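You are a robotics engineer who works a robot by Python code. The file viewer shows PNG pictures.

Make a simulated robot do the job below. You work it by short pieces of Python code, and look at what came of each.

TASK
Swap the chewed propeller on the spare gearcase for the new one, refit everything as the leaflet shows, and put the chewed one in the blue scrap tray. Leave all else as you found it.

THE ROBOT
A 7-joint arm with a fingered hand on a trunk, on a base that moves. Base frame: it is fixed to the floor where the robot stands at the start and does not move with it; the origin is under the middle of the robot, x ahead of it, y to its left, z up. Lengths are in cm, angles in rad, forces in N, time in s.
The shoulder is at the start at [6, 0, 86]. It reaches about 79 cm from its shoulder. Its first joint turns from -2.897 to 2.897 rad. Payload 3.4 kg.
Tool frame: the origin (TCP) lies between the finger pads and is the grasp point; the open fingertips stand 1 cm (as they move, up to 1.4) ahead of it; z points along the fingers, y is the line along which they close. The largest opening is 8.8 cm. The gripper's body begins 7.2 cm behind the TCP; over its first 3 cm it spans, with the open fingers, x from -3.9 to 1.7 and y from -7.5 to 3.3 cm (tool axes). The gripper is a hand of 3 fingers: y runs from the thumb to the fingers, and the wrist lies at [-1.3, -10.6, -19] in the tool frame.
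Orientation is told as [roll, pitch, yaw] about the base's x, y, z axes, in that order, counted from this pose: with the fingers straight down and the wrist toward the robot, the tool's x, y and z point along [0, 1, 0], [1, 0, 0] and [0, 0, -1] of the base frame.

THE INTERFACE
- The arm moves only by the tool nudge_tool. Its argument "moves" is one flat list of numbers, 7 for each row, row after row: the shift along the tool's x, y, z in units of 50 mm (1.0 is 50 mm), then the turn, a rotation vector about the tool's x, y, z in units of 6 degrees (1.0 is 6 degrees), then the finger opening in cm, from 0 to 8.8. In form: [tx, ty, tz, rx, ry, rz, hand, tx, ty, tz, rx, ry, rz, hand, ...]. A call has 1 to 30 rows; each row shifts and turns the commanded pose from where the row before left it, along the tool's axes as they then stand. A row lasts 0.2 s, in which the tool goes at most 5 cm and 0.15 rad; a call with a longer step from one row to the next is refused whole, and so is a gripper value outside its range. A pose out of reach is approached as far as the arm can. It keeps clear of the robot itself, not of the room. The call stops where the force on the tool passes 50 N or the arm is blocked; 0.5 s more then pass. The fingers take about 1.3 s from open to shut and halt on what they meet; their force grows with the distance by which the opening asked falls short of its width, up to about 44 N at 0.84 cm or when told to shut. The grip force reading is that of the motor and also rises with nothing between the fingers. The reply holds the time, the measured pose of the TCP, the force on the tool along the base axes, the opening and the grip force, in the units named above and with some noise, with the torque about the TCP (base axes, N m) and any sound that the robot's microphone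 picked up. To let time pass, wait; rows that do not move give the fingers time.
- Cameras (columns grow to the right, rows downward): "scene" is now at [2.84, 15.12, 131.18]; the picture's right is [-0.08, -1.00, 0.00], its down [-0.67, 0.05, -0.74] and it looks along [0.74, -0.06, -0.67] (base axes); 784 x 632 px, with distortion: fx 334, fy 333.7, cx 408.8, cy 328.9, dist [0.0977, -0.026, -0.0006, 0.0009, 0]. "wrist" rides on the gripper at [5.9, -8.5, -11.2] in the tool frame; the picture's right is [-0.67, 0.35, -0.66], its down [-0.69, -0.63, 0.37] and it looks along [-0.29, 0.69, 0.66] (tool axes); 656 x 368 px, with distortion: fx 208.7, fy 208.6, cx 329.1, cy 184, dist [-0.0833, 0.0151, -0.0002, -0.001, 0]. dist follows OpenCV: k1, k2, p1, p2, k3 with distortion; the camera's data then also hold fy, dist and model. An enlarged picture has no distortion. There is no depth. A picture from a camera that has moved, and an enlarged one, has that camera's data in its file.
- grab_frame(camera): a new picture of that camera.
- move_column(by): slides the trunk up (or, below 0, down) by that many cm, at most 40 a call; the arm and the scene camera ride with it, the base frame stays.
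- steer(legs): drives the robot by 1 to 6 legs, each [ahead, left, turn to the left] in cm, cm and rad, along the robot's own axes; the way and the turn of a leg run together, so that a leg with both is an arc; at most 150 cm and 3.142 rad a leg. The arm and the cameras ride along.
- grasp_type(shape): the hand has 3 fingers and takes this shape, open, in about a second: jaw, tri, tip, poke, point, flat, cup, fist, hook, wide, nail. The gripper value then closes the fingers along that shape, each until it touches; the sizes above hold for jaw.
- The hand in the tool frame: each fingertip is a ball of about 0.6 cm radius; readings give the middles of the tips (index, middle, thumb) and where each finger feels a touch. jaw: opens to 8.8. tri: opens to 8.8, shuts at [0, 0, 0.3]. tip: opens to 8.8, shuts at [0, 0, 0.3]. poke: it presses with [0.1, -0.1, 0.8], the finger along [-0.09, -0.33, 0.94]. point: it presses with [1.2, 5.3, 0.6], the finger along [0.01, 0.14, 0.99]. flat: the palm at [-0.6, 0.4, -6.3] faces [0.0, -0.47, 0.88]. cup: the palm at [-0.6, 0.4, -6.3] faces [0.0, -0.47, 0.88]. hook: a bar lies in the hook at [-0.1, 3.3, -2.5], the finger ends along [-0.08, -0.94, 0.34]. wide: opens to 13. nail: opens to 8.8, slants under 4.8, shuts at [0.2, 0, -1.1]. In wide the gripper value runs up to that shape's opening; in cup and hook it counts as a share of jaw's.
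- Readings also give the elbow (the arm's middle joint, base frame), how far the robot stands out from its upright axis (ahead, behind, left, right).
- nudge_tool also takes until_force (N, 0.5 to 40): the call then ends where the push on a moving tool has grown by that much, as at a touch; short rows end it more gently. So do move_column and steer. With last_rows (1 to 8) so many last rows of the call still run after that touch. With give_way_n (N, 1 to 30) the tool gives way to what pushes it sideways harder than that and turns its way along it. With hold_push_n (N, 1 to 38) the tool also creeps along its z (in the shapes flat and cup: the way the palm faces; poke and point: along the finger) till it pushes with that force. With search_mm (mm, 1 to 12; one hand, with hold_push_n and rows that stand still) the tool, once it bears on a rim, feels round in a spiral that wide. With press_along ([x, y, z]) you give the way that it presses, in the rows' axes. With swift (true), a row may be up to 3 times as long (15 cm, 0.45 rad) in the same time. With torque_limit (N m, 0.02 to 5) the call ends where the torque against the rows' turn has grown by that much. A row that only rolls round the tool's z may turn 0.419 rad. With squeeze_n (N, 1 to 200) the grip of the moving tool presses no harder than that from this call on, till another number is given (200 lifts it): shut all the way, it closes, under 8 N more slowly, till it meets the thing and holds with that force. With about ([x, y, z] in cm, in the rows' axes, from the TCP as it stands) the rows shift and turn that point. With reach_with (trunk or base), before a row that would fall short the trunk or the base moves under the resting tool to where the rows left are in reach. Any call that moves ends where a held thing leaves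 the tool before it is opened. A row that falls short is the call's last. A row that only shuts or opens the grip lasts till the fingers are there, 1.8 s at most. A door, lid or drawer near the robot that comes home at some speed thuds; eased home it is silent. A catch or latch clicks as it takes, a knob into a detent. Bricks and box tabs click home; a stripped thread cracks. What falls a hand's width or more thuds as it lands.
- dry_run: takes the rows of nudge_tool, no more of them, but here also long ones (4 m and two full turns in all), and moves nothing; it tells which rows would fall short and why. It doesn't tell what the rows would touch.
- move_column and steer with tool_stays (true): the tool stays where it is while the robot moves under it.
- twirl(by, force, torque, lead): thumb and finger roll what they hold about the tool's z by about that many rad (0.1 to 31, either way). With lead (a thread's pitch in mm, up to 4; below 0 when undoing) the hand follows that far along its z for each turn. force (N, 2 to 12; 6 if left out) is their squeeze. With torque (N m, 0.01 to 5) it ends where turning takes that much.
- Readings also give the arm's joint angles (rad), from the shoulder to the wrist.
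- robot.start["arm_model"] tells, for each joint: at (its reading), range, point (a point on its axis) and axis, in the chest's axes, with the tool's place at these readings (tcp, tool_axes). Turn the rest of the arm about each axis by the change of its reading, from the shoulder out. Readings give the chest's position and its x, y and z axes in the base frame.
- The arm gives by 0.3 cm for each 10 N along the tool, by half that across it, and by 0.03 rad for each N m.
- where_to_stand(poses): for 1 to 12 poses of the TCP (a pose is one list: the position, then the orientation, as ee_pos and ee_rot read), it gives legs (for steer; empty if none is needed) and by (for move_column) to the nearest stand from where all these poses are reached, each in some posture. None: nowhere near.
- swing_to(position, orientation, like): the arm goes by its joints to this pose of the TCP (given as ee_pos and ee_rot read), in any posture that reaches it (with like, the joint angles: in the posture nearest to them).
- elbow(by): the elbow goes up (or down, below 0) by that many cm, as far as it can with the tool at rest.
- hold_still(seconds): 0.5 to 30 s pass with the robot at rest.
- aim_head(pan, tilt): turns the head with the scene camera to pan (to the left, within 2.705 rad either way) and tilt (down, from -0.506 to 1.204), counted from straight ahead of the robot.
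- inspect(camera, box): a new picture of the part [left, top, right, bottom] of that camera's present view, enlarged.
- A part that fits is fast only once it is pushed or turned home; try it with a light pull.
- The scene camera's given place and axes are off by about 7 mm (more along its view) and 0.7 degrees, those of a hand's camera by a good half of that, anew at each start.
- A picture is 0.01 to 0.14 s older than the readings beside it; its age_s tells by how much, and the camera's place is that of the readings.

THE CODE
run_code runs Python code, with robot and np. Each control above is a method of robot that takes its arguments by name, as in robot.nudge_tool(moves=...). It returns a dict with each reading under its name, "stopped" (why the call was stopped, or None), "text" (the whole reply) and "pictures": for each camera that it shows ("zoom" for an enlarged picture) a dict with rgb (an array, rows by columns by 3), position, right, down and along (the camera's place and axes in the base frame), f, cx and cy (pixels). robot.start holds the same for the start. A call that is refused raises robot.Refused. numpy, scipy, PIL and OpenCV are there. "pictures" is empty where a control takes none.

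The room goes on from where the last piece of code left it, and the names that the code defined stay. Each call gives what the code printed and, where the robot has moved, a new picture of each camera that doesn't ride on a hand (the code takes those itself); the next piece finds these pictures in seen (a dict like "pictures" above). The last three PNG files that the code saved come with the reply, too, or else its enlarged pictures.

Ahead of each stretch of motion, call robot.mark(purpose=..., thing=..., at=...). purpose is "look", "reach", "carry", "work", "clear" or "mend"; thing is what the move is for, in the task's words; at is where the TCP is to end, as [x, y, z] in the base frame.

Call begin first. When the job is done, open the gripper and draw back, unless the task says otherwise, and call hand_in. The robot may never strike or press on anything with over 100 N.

Request:
begin()

```text
The code runs in /workdir/runs/start0.
clock: 0.0
ee_pos: [32.1, -17.95, 117.73]
ee_rot: [-0.001, 0.0, 0.0]
force: [-0.3, -0.4, 0.0]
moment: [0.01, -0.01, 0.03]
grip_width: 8.75
grasp_force: 0.0
shape: jaw
fingertips: [[0.55, 4.92, 0.29], [-0.86, 4.98, 0.31], [0.01, -4.99, 0.09]]
joint angles: [0.476, 0.127, -0.555, 0.63, 0.651, 1.934, -0.63]
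elbow: [10.72, -4.43, 111.37]
trunk travel left (down, up): [-33.3, 25.7]
robot x, y, heading: [-0.38, -0.27, -0.002]
stands out: [38.5, 24.5, 23.7, 24.2]
chest position: [-0.11, -0.02, 85.94]
chest axes: [[1.0, 0.0, 0.0006], [0.0, 1.0, -0.0002], [-0.0006, 0.0002, 1.0]]
head pan, tilt: [-0.08, 0.735]
at 0 s; pictures: scene
```

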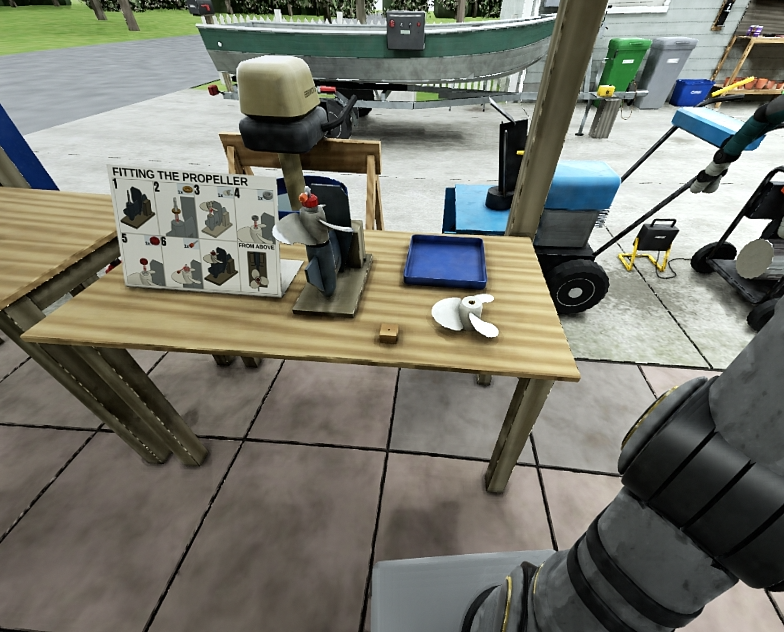

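```python
import numpy as np, json
from PIL import Image
print({k:v for k,v in robot.start.items() if k not in('pictures','text')})
def insp(cam,box,name):
    r=robot.inspect(camera=cam,box=box)
    p=r['pictures']; k=list(p)[0]
    Image.fromarray(np.asarray(p[k]['rgb']).astype('uint8')).save(name)
    print(name,k,{a:b for a,b in p[k].items() if a!='rgb'},np.asarray(p[k]['rgb']).shape)
    return p[k]
z1=insp('scene',[100,155,290,305],'z1.png')
z2=insp('scene',[260,170,390,325],'z2.png')
z3=insp('scene',[360,220,520,355],'z3.png')
```

```text
{'stopped': None, 'clock': 0.0, 'ee_pos': [32.1, -17.95, 117.73], 'ee_rot': [-0.001, 0.0, 0.0], 'force': [-0.3, -0.4, 0.0], 'moment': [0.01, -0.01, 0.03], 'grip_width': 8.75, 'grasp_force': 0.0, 'shape': 'jaw', 'fingertips': [[0.55, 4.92, 0.29], [-0.86, 4.98, 0.31], [0.01, -4.99, 0.09]], 'joint angles': [0.476, 0.127, -0.555, 0.63, 0.651, 1.934, -0.63], 'elbow': [10.72, -4.43, 111.37], 'trunk travel left (down, up)': [-33.3, 25.7], 'robot x, y, heading': [-0.38, -0.27, -0.002], 'stands out': [38.5, 24.5, 23.7, 24.2], 'chest position': [-0.11, -0.02, 85.94], 'chest axes': [[1.0, 0.0, 0.0006], [0.0, 1.0, -0.0002], [-0.0006, 0.0002, 1.0]], 'head pan, tilt': [-0.08, 0.735], 'arm_model': {'at': [0.4763, 0.12706, -0.55484, 0.62971, 0.65153, 1.93417, -0.62971], 'range': [[-2.86234, 2.86234], [-1.46608, 2.05949], [-2.56563, 2.56563], [0.03491, 2.56563], [-2.86234, 2.86234], [-2.00713, 2.00713], [-3.00197, 3.00197]], 'point': [[6.04, -0.02, -15.32], [6.05, -0.02, 0.03], [6.94, -0.48, 7.78], [10.74, -4.47, 25.49], [13.44, -7.69, 35.12], [21.69, -19.32, 50.71], [25.9, -19.32, 45.11]], 'axis': [[-0.0006, 0.0002, -1.0], [0.4585, 0.8887, -0.0001], [0.1132, -0.0583, 0.9919], [0.8541, 0.5158, -0.0671], [0.3905, -0.5505, 0.7379], [0.4707, 0.8082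, 0.3539], [0.6008, 0.0001, -0.7994]], 'slides': [False, False, False, False, False, False, False], 'tcp': [32.26, -18.05, 31.71], 'tool_axes': [[-0.0001, 1.0, 0.0001], [1.0, 0.0001, -0.0013], [-0.0013, 0.0001, -1.0]]}}
z1.png zoom {'position': array([  2.84,  15.12, 131.18]), 'right': array([-8.000e-02, -9.968e-01,  2.000e-04]), 'down': array([-0.6682,  0.0535, -0.7421]), 'along': array([ 0.7397, -0.0595, -0.6703]), 'f': 1455.9, 'cx': 1279.1, 'cy': 734.1, 'age_s': 0.036} (636, 784, 3)
z2.png zoom {'position': array([  2.84,  15.12, 131.18]), 'right': array([-8.000e-02, -9.968e-01,  2.000e-04]), 'down': array([-0.6682,  0.0535, -0.7421]), 'along': array([ 0.7397, -0.0595, -0.6703]), 'f': 1398.3, 'cx': 737.0, 'cy': 652.1, 'age_s': 0.036} (636, 784, 3)
z3.png zoom {'position': array([  2.84,  15.12, 131.18]), 'right': array([-8.000e-02, -9.968e-01,  2.000e-04]), 'down': array([-0.6682,  0.0535, -0.7421]), 'along': array([ 0.7397, -0.0595, -0.6703]), 'f': 1587.6, 'cx': 246.4, 'cy': 512.2, 'age_s': 0.036} (636, 784, 3)
at 0 s; pictures: z1.png, z2.png, z3.png
```

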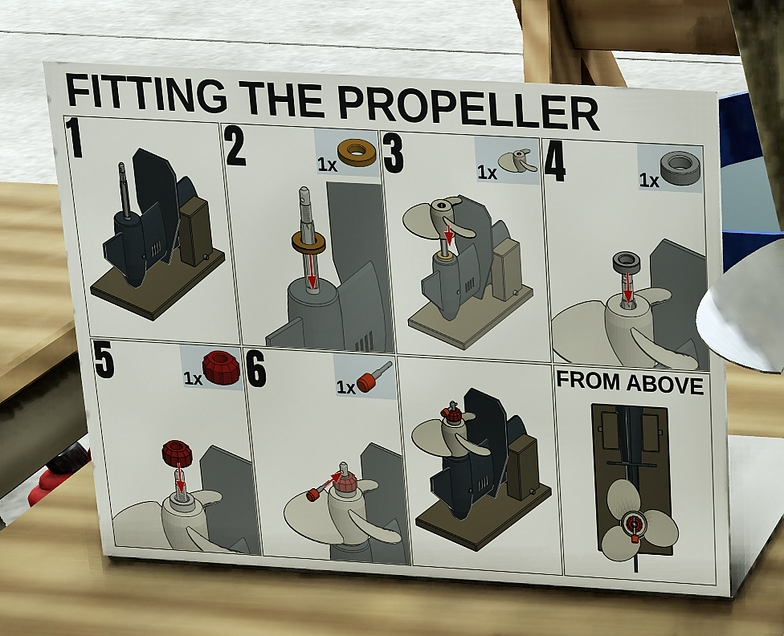

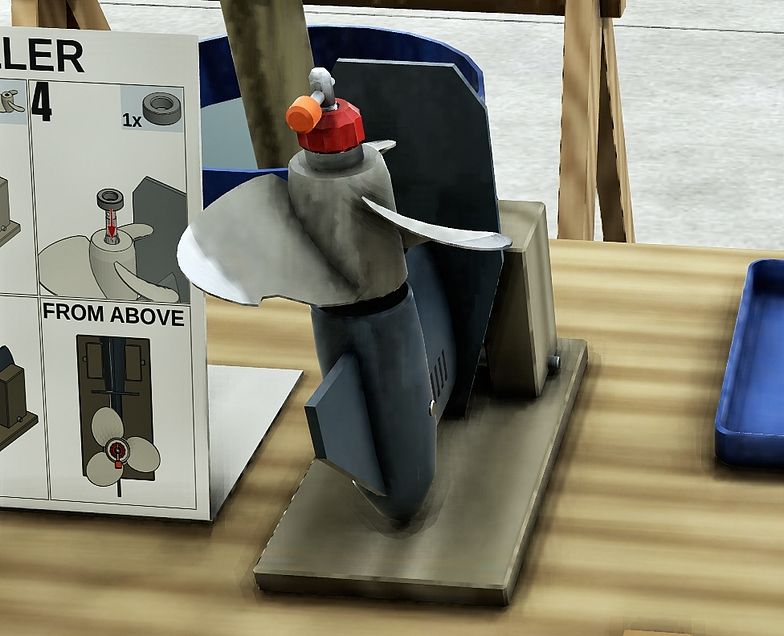

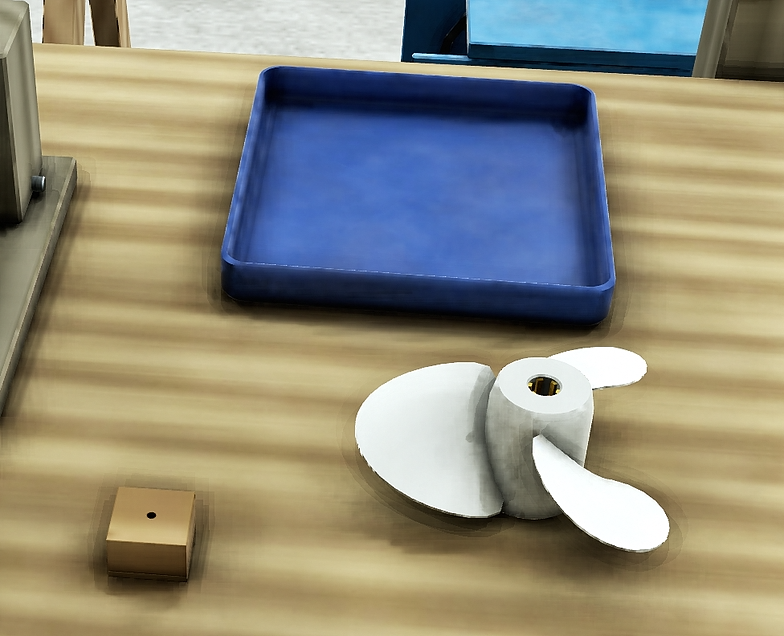

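```python
z1=insp('scene',[150,178,282,240],'z1.png')
z2=insp('scene',[115,230,282,298],'z2.png')
z3=insp('scene',[285,180,340,235],'z3.png')
```

```text
z1.png zoom {'position': array([  2.84,  15.12, 131.18]), 'right': array([-8.000e-02, -9.968e-01,  2.000e-04]), 'down': array([-0.6682,  0.0535, -0.7421]), 'along': array([ 0.7397, -0.0595, -0.6703]), 'f': 2118.3, 'cx': 1565.9, 'cy': 1051.7, 'age_s': 0.036} (636, 784, 3)
z2.png zoom {'position': array([  2.84,  15.12, 131.18]), 'right': array([-8.000e-02, -9.968e-01,  2.000e-04]), 'down': array([-0.6682,  0.0535, -0.7421]), 'along': array([ 0.7397, -0.0595, -0.6703]), 'f': 1695.2, 'cx': 1414.9, 'cy': 638.3, 'age_s': 0.036} (636, 784, 3)
z3.png zoom {'position': array([  2.84,  15.12, 131.18]), 'right': array([-8.000e-02, -9.968e-01,  2.000e-04]), 'down': array([-0.6682,  0.0535, -0.7421]), 'along': array([ 0.7397, -0.0595, -0.6703]), 'f': 3960.8, 'cx': 1512.4, 'cy': 1729.8, 'age_s': 0.036} (636, 784, 3)
at 0 s; pictures: z1.png, z2.png, z3.png
```

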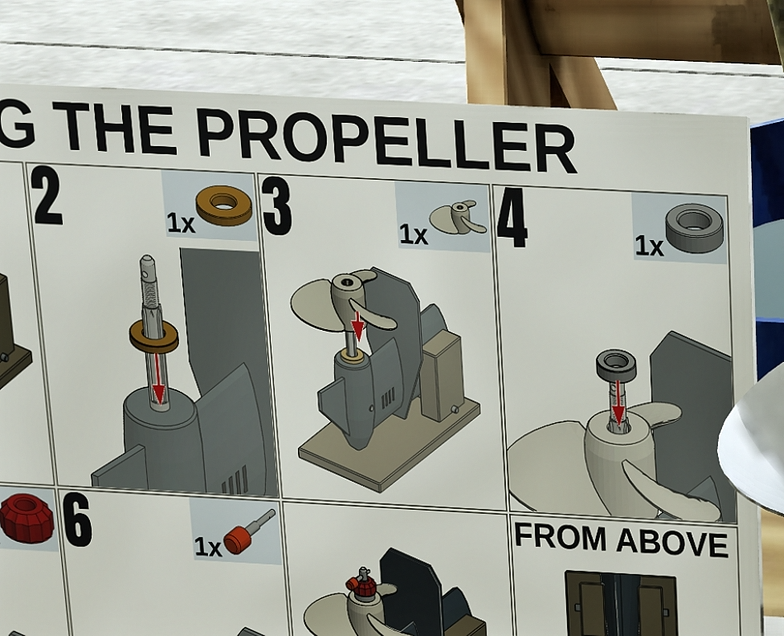

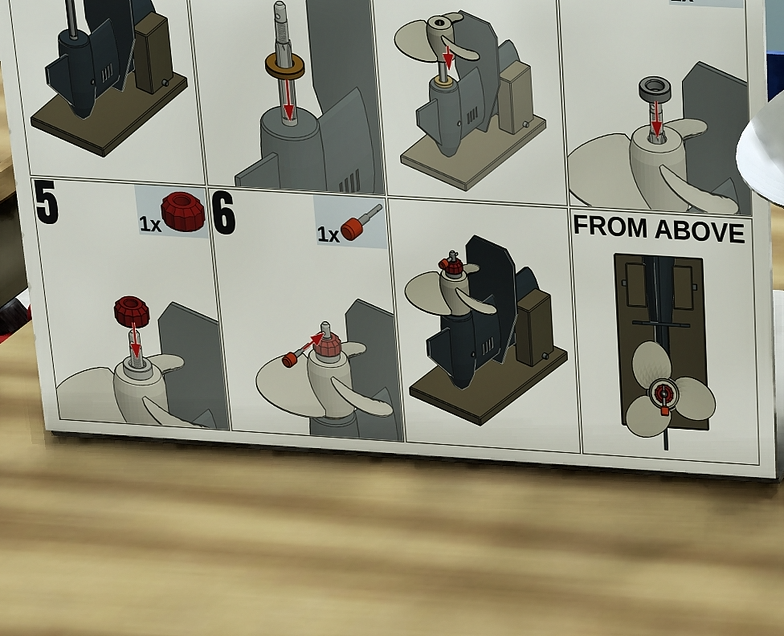

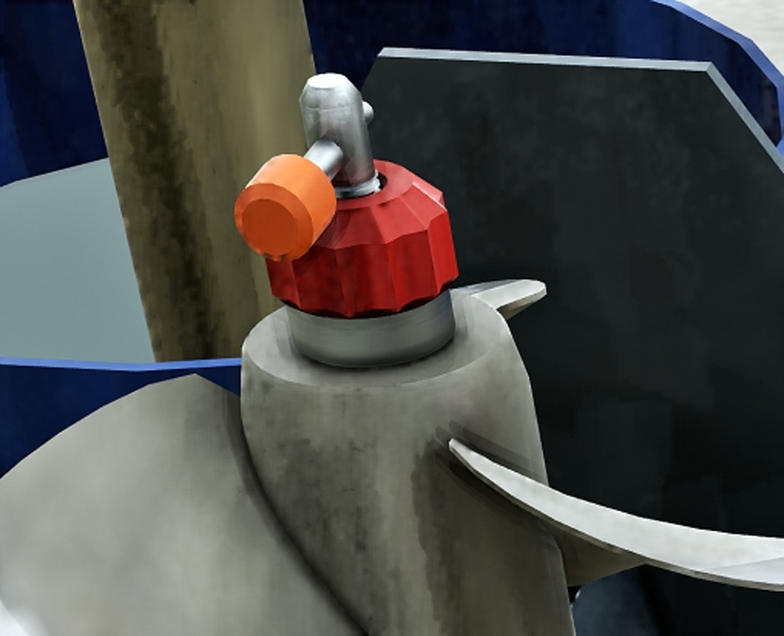

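```python
def grab(cam,name=None):
    r=robot.grab_frame(camera=cam)
    p=r['pictures'][cam]
    if name: Image.fromarray(np.asarray(p['rgb']).astype('uint8')).save(name)
    return p
w0=grab('wrist','w0.png'); print({a:b for a,b in w0.items() if a!='rgb'})
s0=grab('scene','s0.png'); print({a:b for a,b in s0.items() if a!='rgb'})
```

```text
{'position': array([ 23.62, -12.17, 128.94]), 'right': array([ 0.3488, -0.6696,  0.6557]), 'down': array([-0.6303, -0.6853, -0.3646]), 'along': array([ 0.6935, -0.2863, -0.6612]), 'f': 208.7, 'cx': 329.1, 'cy': 184.0, 'fy': 208.6, 'dist': array([-0.0833,  0.0151, -0.0002, -0.001 ,  0.    ]), 'model': 'radial', 'age_s': 0.033}
{'position': array([  2.84,  15.12, 131.18]), 'right': array([-8.000e-02, -9.968e-01,  2.000e-04]), 'down': array([-0.6682,  0.0535, -0.7421]), 'along': array([ 0.7397, -0.0595, -0.6703]), 'f': 334.0, 'cx': 408.8, 'cy': 328.9, 'fy': 333.7, 'dist': array([ 0.0977, -0.026 , -0.0006,  0.0009,  0.    ]), 'model': 'radial', 'age_s': 0.036}
at 0 s; pictures: w0.png, s0.png
```

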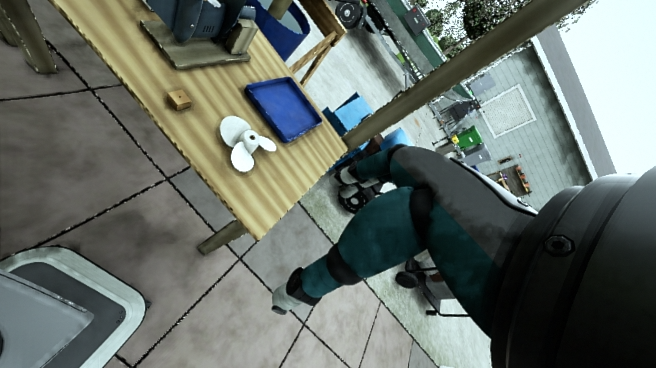

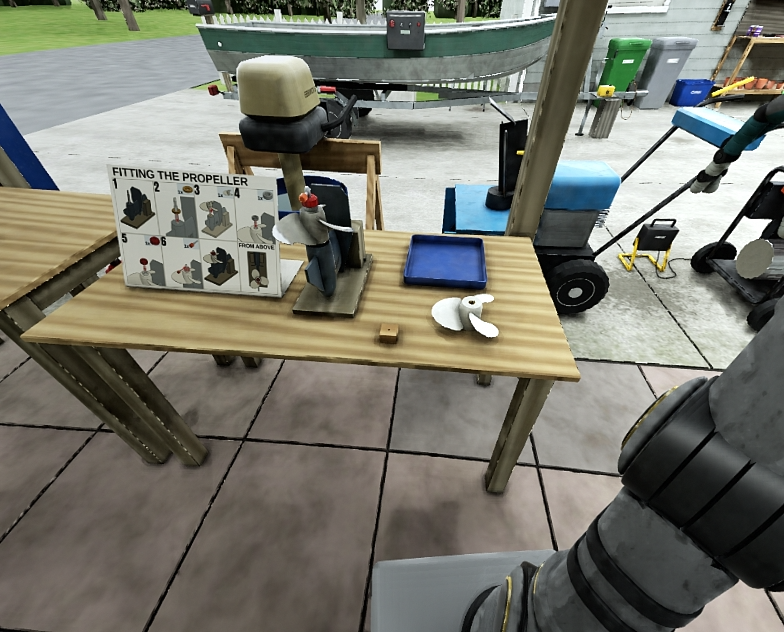

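```python
import cv2
from scipy.spatial.transform import Rotation as Rot
def Kd(p):
    K=np.array([[p['f'],0,p['cx']],[0,p.get('fy',p['f']),p['cy']],[0,0,1.]])
    d=np.array(p['dist'],float) if 'dist' in p and p['dist'] is not None else np.zeros(5)
    return K,d
def Rc(p): return np.array([p['right'],p['down'],p['along']],float).T
def ray(p,u,v):
    K,d=Kd(p)
    n=cv2.undistortPointsIter(np.array([[[u,v]]],float),K,d,None,None,(cv2.TERM_CRITERIA_COUNT|cv2.TERM_CRITERIA_EPS,100,1e-9))[0,0]
    w=Rc(p)@np.array([n[0],n[1],1]); return np.array(p['position'],float),w/np.linalg.norm(w)
def onz(p,u,v,z):
    o,w=ray(p,u,v); return o+w*(z-o[2])/w[2]
def proj(p,X):
    K,d=Kd(p); X=np.atleast_2d(np.array(X,float)); c=(X-np.array(p['position']))@Rc(p)
    return cv2.projectPoints(c,np.zeros(3),np.zeros(3),K,d)[0][:,0,:]
def tri(*obs):
    A=np.zeros((3,3));b=np.zeros(3);rs=[]
    for p,u,v in obs:
        o,w=ray(p,u,v);M=np.eye(3)-np.outer(w,w);A+=M;b+=M@o;rs.append((o,M))
    X=np.linalg.solve(A,b)
    return X.round(2),[round(float(np.linalg.norm(M@(X-o))),2) for o,M in rs]
np.set_printoptions(precision=3,suppress=True)
wz1=insp('wrist',[150,60,340,190],'z1.png')
wz2=insp('wrist',[130,0,270,115],'z2.png')
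sz3=insp('scene',[360,220,520,355],'z3.png')
```

```text
z1.png zoom {'position': array([ 23.62, -12.17, 128.94]), 'right': array([ 0.349, -0.67 ,  0.656]), 'down': array([-0.63 , -0.685, -0.365]), 'along': array([ 0.694, -0.286, -0.661]), 'f': 551.3, 'cx': 569.9, 'cy': 356.0, 'age_s': 0.033} (373, 656, 3)
z2.png zoom {'position': array([ 23.62, -12.17, 128.94]), 'right': array([ 0.349, -0.67 ,  0.656]), 'down': array([-0.63 , -0.685, -0.365]), 'along': array([ 0.694, -0.286, -0.661]), 'f': 573.7, 'cx': 715.6, 'cy': 565.6, 'age_s': 0.033} (373, 656, 3)
z3.png zoom {'position': array([  2.84,  15.12, 131.18]), 'right': array([-0.08 , -0.997,  0.   ]), 'down': array([-0.668,  0.053, -0.742]), 'along': array([ 0.74 , -0.059, -0.67 ]), 'f': 1587.6, 'cx': 246.4, 'cy': 512.2, 'age_s': 0.036} (636, 784, 3)
at 0 s; pictures: z1.png, z2.png, z3.png
```

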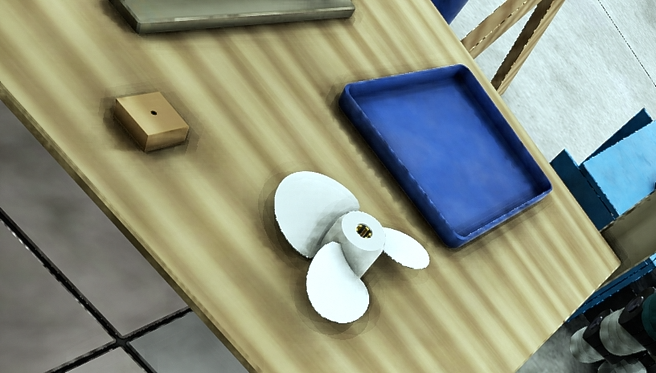

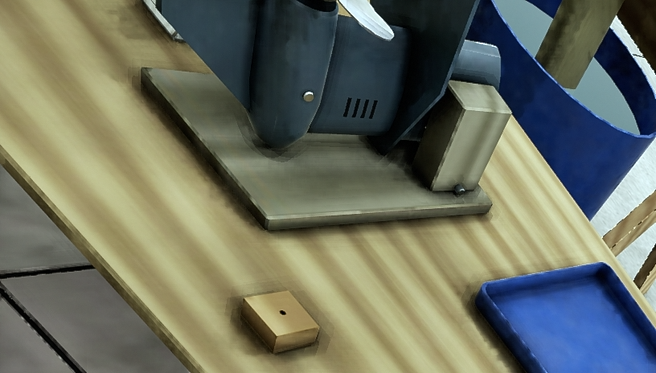

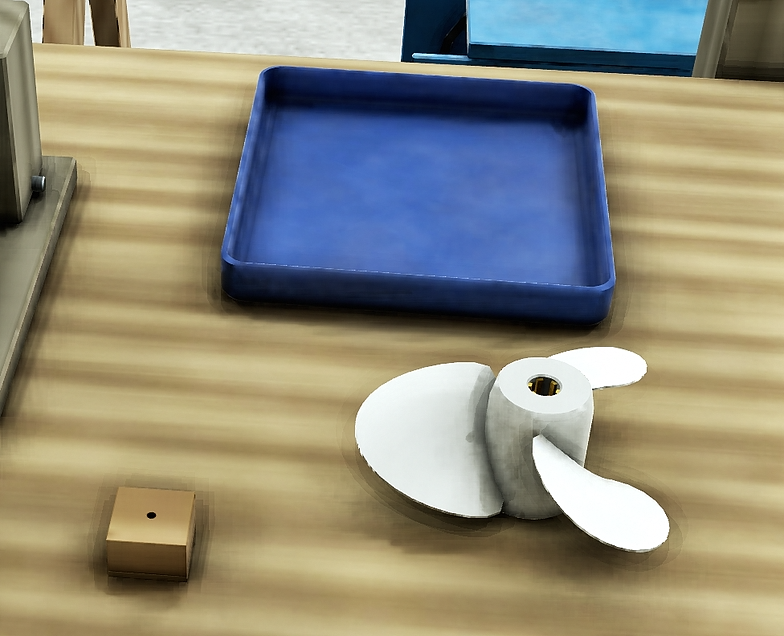

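```python
sz2=insp('scene',[260,170,390,325],'z2.png')
sz4=insp('scene',[285,180,340,235],'z4.png')
print('hole',tri((sz3,151.5,515.5),(wz1,153.5,112.5)),tri((sz3,151.5,515.5),(wz2,283,312.5)))
print('prop bore',tri((sz3,545,384.5),(wz1,364.5,230.5)))
print('block bottom right',tri((sz3,188,581),(wz2,275,353)))
print('block top right',tri((sz3,187,545),(wz2,277,337)))
print('block top left',tri((sz3,107,542),(wz2,243,297)))
print('plate FR top',tri((sz2,507,588),(wz2,268,218)))
print('plate FR bot',tri((sz2,506,604),(wz2,268,230)))
print('plate FL top',tri((sz2,254,571),(wz2,141,68)))
print('plate BR top',tri((sz2,587,340),(wz2,492,203)))
print('table FR',tri((s0,580,377),(w0,257,240)))
print('table BR',tri((s0,531,237),(w0,349,150)))
print('screw',tri((sz2,433,408),(wz2,308,96.5)))
```

```text
z2.png zoom {'position': array([  2.84,  15.12, 131.18]), 'right': array([-0.08 , -0.997,  0.   ]), 'down': array([-0.668,  0.053, -0.742]), 'along': array([ 0.74 , -0.059, -0.67 ]), 'f': 1398.3, 'cx': 737.0, 'cy': 652.1, 'age_s': 0.036} (636, 784, 3)
z4.png zoom {'position': array([  2.84,  15.12, 131.18]), 'right': array([-0.08 , -0.997,  0.   ]), 'down': array([-0.668,  0.053, -0.742]), 'along': array([ 0.74 , -0.059, -0.67 ]), 'f': 3960.8, 'cx': 1512.4, 'cy': 1729.8, 'age_s': 0.036} (636, 784, 3)
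hole (array([60.25, 14.84, 78.47]), [0.67, 0.67]) (array([60.34, 14.83, 78.39]), [0.67, 0.67])
prop bore (array([64.33, -5.11, 82.33]), [0.56, 0.56])
block bottom right (array([58.32, 13.21, 75.77]), [0.65, 0.65])
block top right (array([58.07, 13.18, 78.37]), [0.71, 0.71])
block top left (array([58.64, 17.07, 78.43]), [0.62, 0.62])
plate FR top (array([67.4 , 23.31, 77.97]), [0.66, 0.66])
plate FR bot (array([67.92, 23.53, 76.19]), [0.76, 0.76])
plate FL top (array([69.71, 38.33, 78.19]), [0.81, 0.81])
plate BR top (array([95.35, 18.54, 78.33]), [0.77, 0.77])
table FR (array([ 45.62, -24.6 ,  75.71]), [0.65, 0.65])
table BR (array([106.59, -35.59,  75.8 ]), [0.69, 0.69])
screw (array([73.79, 26.95, 86.5 ]), [0.69, 0.69])
at 0 s; pictures: z2.png, z4.png
```

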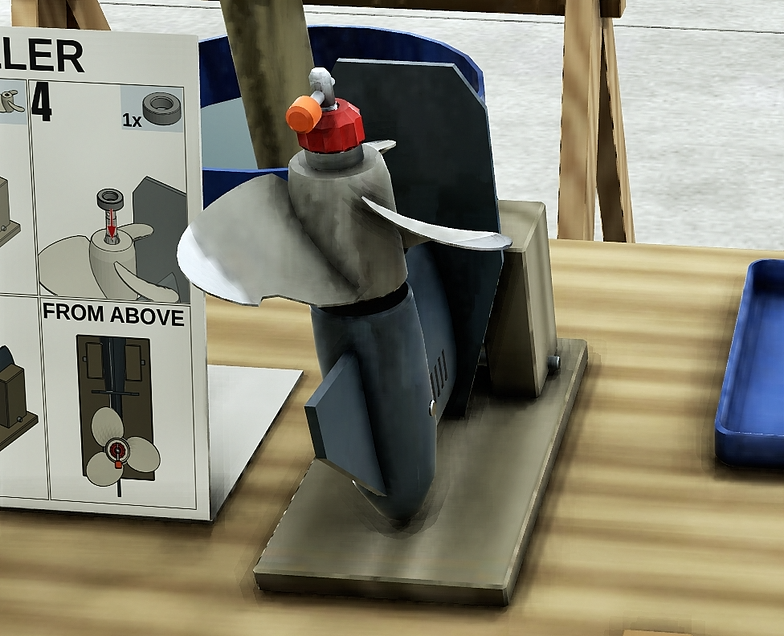

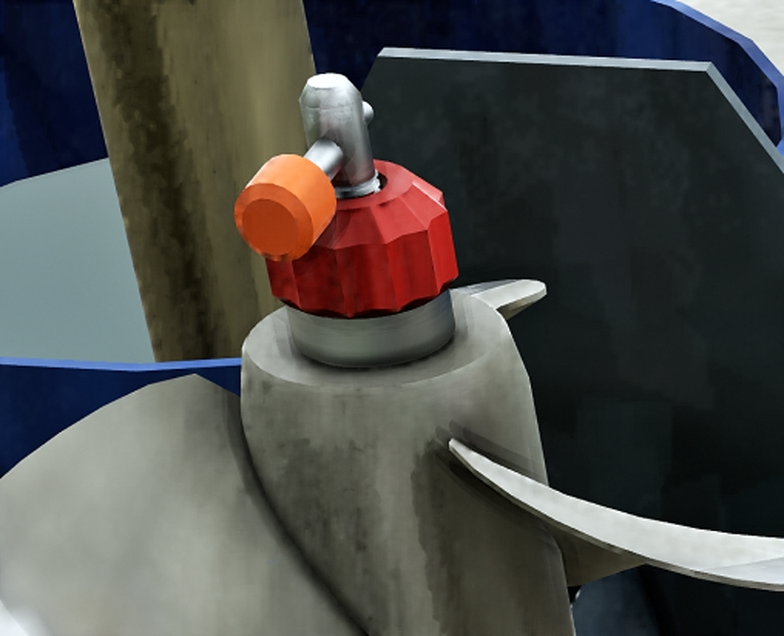

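```python
for z in (102,104,106,108): print(z,onz(sz4,326,82,z))
for nm,u,v in [('FL',22,340),('FR',580,377),('BR',531,237)]: print(nm,onz(s0,u,v,76))
for u,v in [(268,68),(593,88),(612,288),(224,260)]: print('tray',onz(sz3,u,v,78.5))
for u,v in [(125,290),(281,296),(303,261)]: print('leaflet',onz(s0,u,v,76))
for z in (20,30,40): print('base',onz(s0,372,563,z),onz(s0,555,551,z))
def R_of(rpy):
    R0=np.array([[0,1,0],[1,0,0],[0,0,-1.]]).T
    return Rot.from_euler('xyz',rpy).as_matrix()@R0
def rpy_of(R):
    R0=np.array([[0,1,0],[1,0,0],[0,0,-1.]]).T
    return Rot.from_matrix(R@R0.T).as_euler('xyz')
def pinR(th,side,yaw=-0.17):
    a=np.array([np.cos(yaw),np.sin(yaw),0]); l=np.array([-np.sin(yaw),np.cos(yaw),0])
    z=a*np.cos(th)-np.array([0,0,1.])*np.sin(th); y=side*l; x=np.cross(y,z)
    return np.array([x,y,z]).T
base=[[74,30,104,0,0,0],[74,30,116,0,0,0],[64,-5,81,0,0,0],[82,-2,82,0,0,0],[60,15,80,0,0,0]]
print(robot.where_to_stand(poses=base)['text'])
for side in (1,-1):
  for th in (0,0.5,0.8,1.57):
    R=pinR(th,side)
    print(side,th,rpy_of(R),robot.where_to_stand(poses=base+[[71,30.5,105]+list(rpy_of(R)),[66,31.3,105]+list(rpy_of(R))])['text'])
```

```text
102 [ 86.892  32.615 102.   ]
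104 [ 81.131  31.416 104.   ]
106 [ 75.37   30.217 106.   ]
108 [ 69.609  29.018 108.   ]
FL [66.834 95.879 76.   ]
FR [ 45.982 -24.066  76.   ]
BR [107.524 -35.548  76.   ]
tray [108.228   5.097  78.5  ]
tray [103.382 -17.407  78.5  ]
tray [ 78.828 -12.513  78.5  ]
tray [83.61   9.977 78.5  ]
leaflet [85.173 84.516 76.   ]
leaflet [79.84  43.869 76.   ]
leaflet [97.99  40.701 76.   ]
base [31.012 22.972 20.   ] [ 30.263 -27.861  20.   ]
base [28.478 22.266 30.   ] [ 27.796 -23.995  30.   ]
base [25.944 21.56  40.   ] [ 25.33  -20.129  40.   ]
legs: [[22.5, 22.5, 0.0]]
by: 20.0
1 0 [-1.571 -0.     1.401] legs: [[22.5, 7.5, 0.0], [0.0, 0.0, -0.262]]
by: 20.0
1 0.5 [-1.071  0.     1.401] legs: [[22.5, 7.5, 0.0], [0.0, 0.0, -0.262]]
by: 20.0
1 0.8 [-0.771  0.     1.401] legs: [[22.5, 22.5, 0.0]]
by: 20.0
1 1.57 [-0.001  0.     1.401] legs: [[22.5, 22.5, 0.0]]
by: 20.0
-1 0 [ 1.571  0.    -1.741] legs: [[22.5, 22.5, 0.0]]
by: 20.0
-1 0.5 [ 1.071 -0.    -1.741] legs: [[22.5, 22.5, 0.0]]
by: 20.0
-1 0.8 [ 0.771  0.    -1.741] legs: [[22.5, 22.5, 0.0]]
by: 20.0
-1 1.57 [ 0.001  0.    -1.741] legs: [[22.5, 22.5, 0.0]]
by: 20.0
at 0 s; pictures: scene
```

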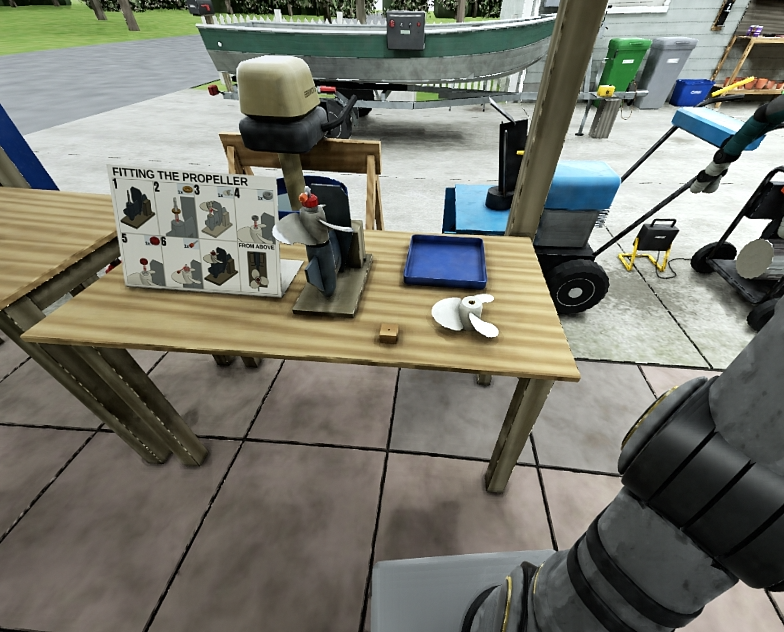

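```python
am=robot.start['arm_model']
q0=np.array(am['at']);P=np.array(am['point']);AX=np.array(am['axis']);AX/=np.linalg.norm(AX,axis=1)[:,None];RG=np.array(am['range'])
T0p=np.array(am['tcp']);T0R=np.array(am['tool_axes']).T
def fk(q,pts=False):
    R=np.eye(3);t=np.zeros(3);ps=[];ax=[]
    for i in range(7):
        ps.append(R@P[i]+t);ax.append(R@AX[i])
        Ri=Rot.from_rotvec(AX[i]*(q[i]-q0[i])).as_matrix()
        t=R@(P[i]-Ri@P[i])+t;R=R@Ri
    if pts: return R@T0p+t,R@T0R,np.array(ps),np.array(ax)
    return R@T0p+t,R@T0R
mid=RG.mean(1);half=(RG[:,1]-RG[:,0])/2
def ik(p,R,q,it=150,null=0.05):
    q=q.copy()
    for k in range(it):
        pp,RR,ps,ax=fk(q,True)
        e=np.r_[(p-pp)/30,Rot.from_matrix(R@RR.T).as_rotvec()]
        J=np.vstack([np.cross(ax,pp-ps).T/30,ax.T])
        Jp=J.T@np.linalg.inv(J@J.T+1e-3*np.eye(6))
        dq=Jp@e
        if k<it-15: dq+=(np.eye(7)-Jp@J)@(-null*((q-mid)/half)**5*6)
        n=np.abs(dq).max()
        if n>0.3:dq*=0.3/n
        q=np.clip(q+dq,RG[:,0],RG[:,1])
    pp,RR=fk(q)
    return q,np.linalg.norm(p-pp)+30*np.linalg.norm(Rot.from_matrix(R@RR.T).as_rotvec())
def Rz(a): return Rot.from_euler('z',a).as_matrix()
def test(stand,poses,verbose=True):
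    x,y,h,z=stand;q=q0.copy();out=[]
    for nm,p,R in poses:
        pc=Rz(-h)@(np.array(p,float)-[x,y,z]);Rcc=Rz(-h)@R
        q,e=ik(pc,Rcc,q,80);m=np.minimum(q-RG[:,0],RG[:,1]-q).min();out.append((e,m))
        if verbose: print(' ',nm,round(e,2),round(m,2),q.round(2),'elbow',(Rz(h)@fk(q,True)[2][3]+[x,y,z]).round(0))
    return out
def blockR(th,yaw):
    R=pinR(th,1,0); return Rz(yaw)@Rot.from_euler('y',np.pi/2).as_matrix()@R
for st in [(24,12,-0.17,101),(24,18,-0.17,104)]:
    print(st)
    test(st,[('pin',[72.5,30.5,105],pinR(1.05,1)),('pinout',[67,31.5,105],pinR(1.05,1)),
      ('blk',[60,15,81],blockR(1.05,1.57)),('blk2',[60,15,81],blockR(1.05,2.4)),
      ('pin45',[72.5,30.5,105],pinR(.7,1)),('blk45',[60,15,81],blockR(.7,1.57)),('blk45',[60,15,81],blockR(.7,0.7)),
      ('pin90',[72.5,30.5,105],pinR(1.57,1)),('pintab',[60,25,77],pinR(1.57,1)),
      ('nut',[75,30,103],R_of([0,0,0.7])),('up',[75,30,116],R_of([0,0,0.7])),('tray',[91,-3,83],R_of([0,0,0])),('new',[64,-5,81],R_of([0,0,0])),('tab',[68,13,77],R_of([0,0,0.7]))])
print(onz(s0,495,492,0),onz(s0,195,465,0))
```

```text
(24, 12, -0.17, 101)
  pin 0.0 0.72 [-0.47 -0.    0.01  1.84  0.61  0.65 -1.63] elbow [ 33.  12. 127.]
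  pinout 0.0 0.53 [-0.59 -0.19 -0.01  2.03  0.53  0.6  -1.51] elbow [ 29.  10. 127.]
  blk 0.0 0.23 [-0.67  1.02 -0.03  1.46 -0.34  1.78 -2.15] elbow [ 51.  22. 112.]
  blk2 0.0 0.52 [-0.88  0.76  0.05  2.04 -0.87  1.4  -2.16] elbow [ 45.  24. 118.]
  pin45 0.0 0.45 [-1.02 -0.16 -0.42  2.12  0.65  0.19 -1.89] elbow [ 30.   9. 127.]
  blk45 0.0 0.36 [-0.31  0.86  0.34  1.61 -0.43  1.65 -2.22] elbow [ 51.  15. 116.]
  blk45 0.0 0.34 [ 0.09  0.99  0.51  1.44 -0.11  1.67 -1.75] elbow [ 53.   7. 113.]
  pin90 0.0 0.85 [ 0.18  0.41  0.76  1.37  0.31  1.16 -1.16] elbow [ 43.   9. 124.]
  pintab 0.0 0.27 [ 0.67  0.75  0.99  2.29  0.12  0.27 -1.55] elbow [ 45.  -1. 119.]
  nut 0.0 0.95 [ 0.27  0.28  0.86  1.61  0.01  0.73 -0.37] elbow [ 39.   9. 125.]
  up 0.0 0.84 [ 0.13  0.32  0.82  1.13 -0.07  1.16 -0.28] elbow [ 41.  10. 125.]
  tray 0.0 1.03 [ 0.32  1.    0.37  1.07 -0.17  0.49 -0.26] elbow [ 51.   1. 112.]
  new 0.0 0.23 [ 1.44  0.51  1.03  2.33 -0.16  0.02 -0.6 ] elbow [ 32.  -3. 123.]
  tab 0.0 0.34 [ 0.91  0.76  0.94  2.23 -0.33  0.08 -0.77] elbow [ 42.  -5. 119.]
(24, 18, -0.17, 104)
  pin 0.0 0.59 [-0.54 -0.03 -0.23  1.97  0.79  0.68 -1.93] elbow [ 33.  17. 130.]
  pinout 0.0 0.39 [-0.78 -0.25 -0.36  2.17  0.61  0.59 -1.76] elbow [ 28.  14. 130.]
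  blk 0.0 0.36 [-0.54  1.05 -0.01  1.55 -0.45  1.65 -2.16] elbow [ 53.  26. 114.]
  blk2 0.0 0.42 [-0.78  0.82  0.    2.15 -1.01  1.25 -2.06] elbow [ 47.  29. 119.]
  pin45 0.0 0.32 [-1.3  -0.27 -0.85  2.25  0.99  0.18 -2.41] elbow [ 30.  12. 130.]
  blk45 0.0 0.45 [-0.14  0.9   0.36  1.69 -0.56  1.55 -2.25] elbow [ 52.  18. 118.]
  blk45 0.0 0.35 [ 0.18  1.05  0.45  1.42 -0.2   1.65 -1.87] elbow [ 53.  10. 114.]
  pin90 0.0 0.86 [ 0.39  0.4   0.81  1.5   0.35  1.14 -1.34] elbow [ 42.  13. 127.]
  pintab 0.0 0.3 [ 0.85  0.89  0.94  2.27 -0.1   0.33 -1.58] elbow [ 44.   0. 119.]
  nut 0.0 0.82 [ 0.53  0.27  0.96  1.75  0.14  0.67 -0.61] elbow [ 38.  13. 129.]
  up 0.0 0.93 [ 0.45  0.23  0.92  1.34  0.1   1.08 -0.49] elbow [ 38.  15. 129.]
  tray 0.0 0.83 [ 0.4   1.17  0.4   0.86 -0.11  0.55 -0.45] elbow [ 52.   4. 111.]
  new 0.0 0.41 [ 1.43  0.71  0.88  2.16 -0.12  0.08 -0.85] elbow [ 32.  -2. 122.]
  tab 0.0 0.43 [ 1.04  0.92  0.9   2.13 -0.32  0.15 -1.01] elbow [ 40.  -3. 118.]
[ 54.24  -21.328   0.   ] [74.833 93.444  0.   ]
at 0 s; pictures: none, as the robot has not moved
```

```python
def show(r):
    print({k:r[k] for k in ('stopped','clock','ee_pos','ee_rot','force','moment','grip_width','grasp_force','fingertips','joint angles','robot x, y, heading','chest position') if k in r})
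    ex={k:v for k,v in r.items() if k not in robot.start and k!='text'}
    if ex: print(ex)
robot.mark(purpose='reach',thing='pin on the gearcase',at=[53,-4,132])
r=robot.steer(legs=[[21.5,14,0]]);print(r['text'])
s1=grab('scene','s1.png');w1=grab('wrist','w1.png')
def zoomat(cam,X,halfpx,name=None,ref=None):
    p=ref if ref is not None else grab(cam)
    u,v=proj(p,X)[0];H,W=np.asarray(p['rgb']).shape[:2]
    hw=halfpx;hh=halfpx*H/W
    u=min(max(u,hw),W-hw);v=min(max(v,hh),H-hh)
    r=robot.inspect(camera=cam,box=[int(round(u-hw)),int(round(v-hh)),int(round(u+hw)),int(round(v+hh))])
    z=r['pictures']['zoom']
    if name: Image.fromarray(np.asarray(z['rgb']).astype('uint8')).save(name)
    return z
s1a=zoomat('scene',[75,30,101],65,'s1a.png',s1)
s1b=zoomat('scene',[60,15,78],65,None,s1)
s1c=zoomat('scene',[64,-5,80],65,None,s1)
s1d=zoomat('scene',[75,30,84],100,None,s1)
r=robot.move_column(by=15);print(r['text'])
s2=grab('scene');w2=grab('wrist','w2.png')
s2a=zoomat('scene',[75,30,101],65,'s2a.png',s2)
```

```text
clock: 1.9
ee_pos: [53.33, -4.31, 117.63]
ee_rot: [-0.001, 0.0, -0.002]
force: [-0.5, 0.4, -0.3]
moment: [-0.02, 0.0, 0.0]
grip_width: 8.76
grasp_force: 0.1
shape: jaw
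fingertips: [[0.55, 4.92, 0.29], [-0.86, 4.98, 0.31], [0.01, -4.99, 0.09]]
joint angles: [0.473, 0.126, -0.553, 0.634, 0.648, 1.932, -0.63]
elbow: [31.93, 9.44, 111.57]
trunk travel left (down, up): [-33.3, 25.7]
robot x, y, heading: [21.45, 14.12, -0.002]
stands out: [38.5, 26.5, 28.0, 28.0]
chest position: [20.92, 13.79, 85.99]
chest axes: [[1.0, -0.002, 0.001], [0.002, 1.0, -0.0001], [-0.001, 0.0001, 1.0]]
head pan, tilt: [-0.08, 0.735]
clock: 4.3
ee_pos: [53.35, -4.2, 132.76]
ee_rot: [-0.001, 0.0, -0.002]
force: [-0.2, -0.3, 0.0]
moment: [-0.01, 0.02, 0.0]
grip_width: 8.76
grasp_force: 0.1
shape: jaw
fingertips: [[0.55, 4.92, 0.29], [-0.86, 4.98, 0.31], [0.01, -4.99, 0.09]]
joint angles: [0.487, 0.124, -0.531, 0.635, 0.641, 1.929, -0.627]
elbow: [31.72, 9.43, 126.38]
trunk travel left (down, up): [-48.3, 10.7]
robot x, y, heading: [21.43, 14.12, -0.002]
stands out: [38.6, 26.5, 28.0, 27.9]
chest position: [21.0, 13.86, 101.07]
chest axes: [[1.0, -0.0019, 0.0006], [0.0019, 1.0, -0.0002], [-0.0006, 0.0002, 1.0]]
head pan, tilt: [-0.08, 0.735]
at 4 s; pictures: scene, s1a.png, w2.png, s2a.png
```

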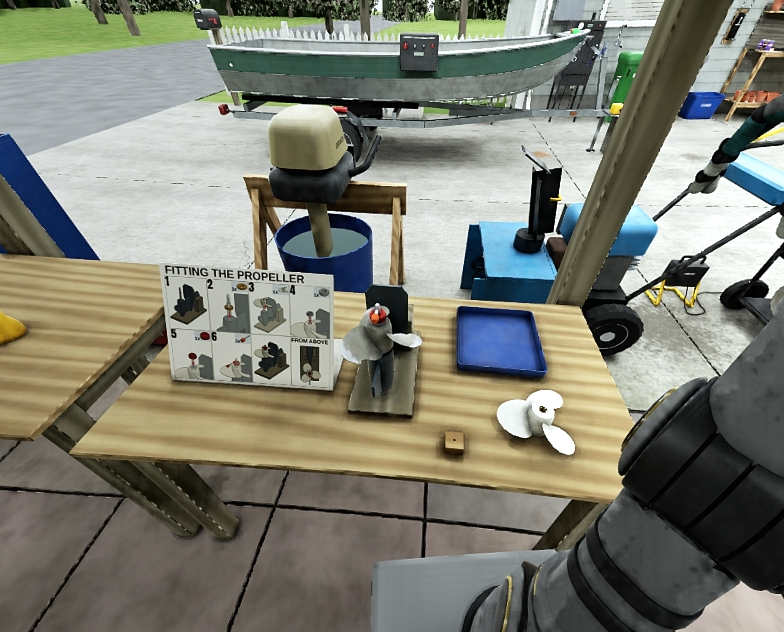

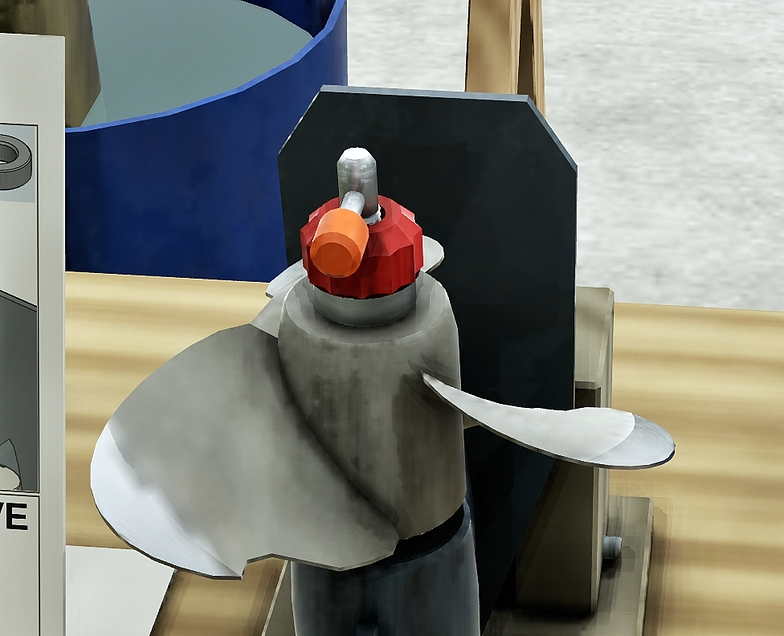

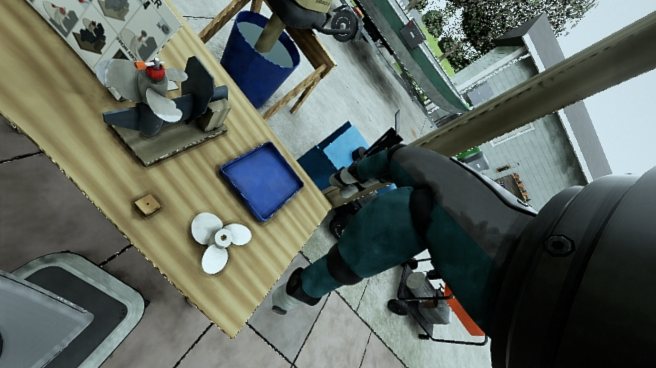

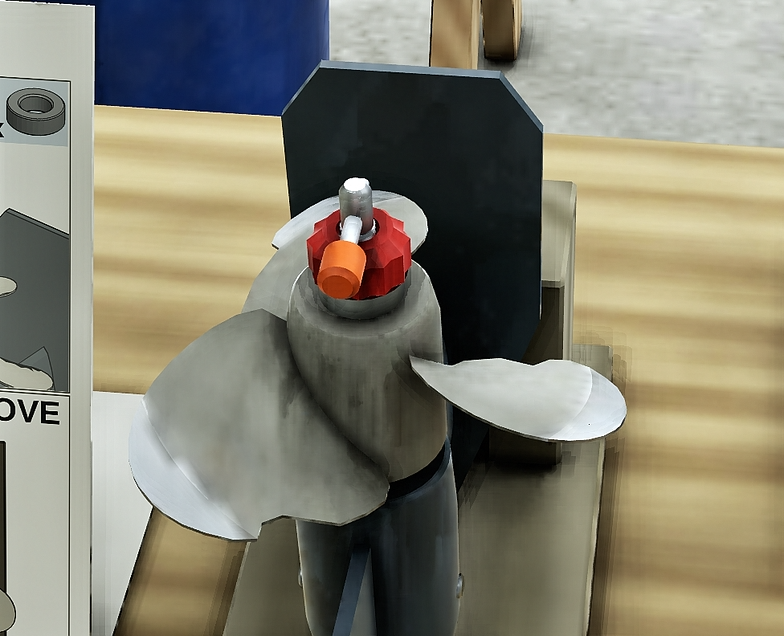

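```python
s2t=zoomat('scene',[75,30,104],25,'s2t.png',s2)
w2t=zoomat('wrist',[75,30,103],45,'w2t.png',w2)
s2b=zoomat('scene',[62,4,79],80,'s2b.png',s2)
w2b=zoomat('wrist',[62,5,79],90,None,w2)
```

```text
at 4 s; pictures: s2t.png, w2t.png, s2b.png
```

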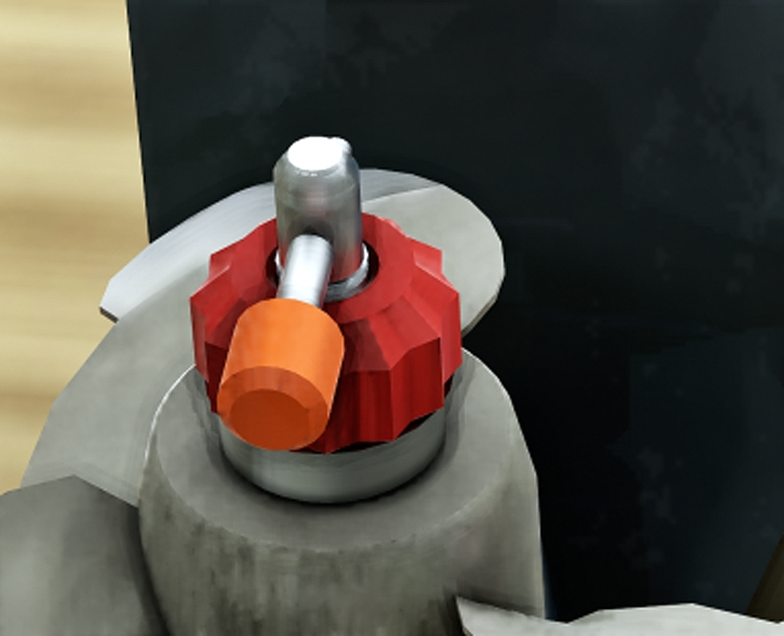

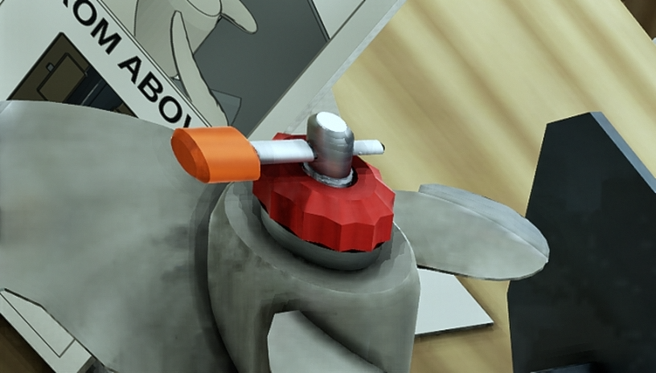

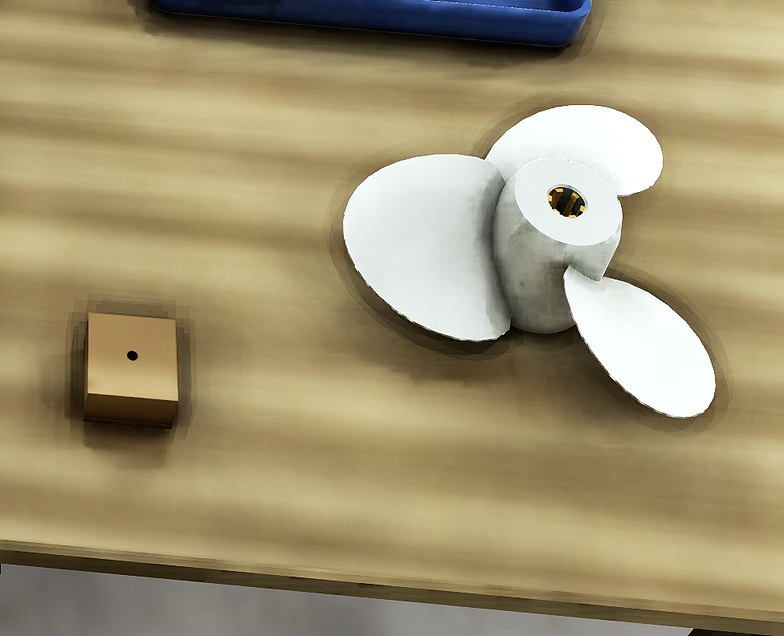

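```python
def sv(p,name): Image.fromarray(np.asarray(p['rgb']).astype('uint8')).save(name)
sv(w2b,'a.png');sv(s1b,'b.png');sv(s1c,'c.png')
```

```text
at 4 s; pictures: a.png, b.png, c.png
```

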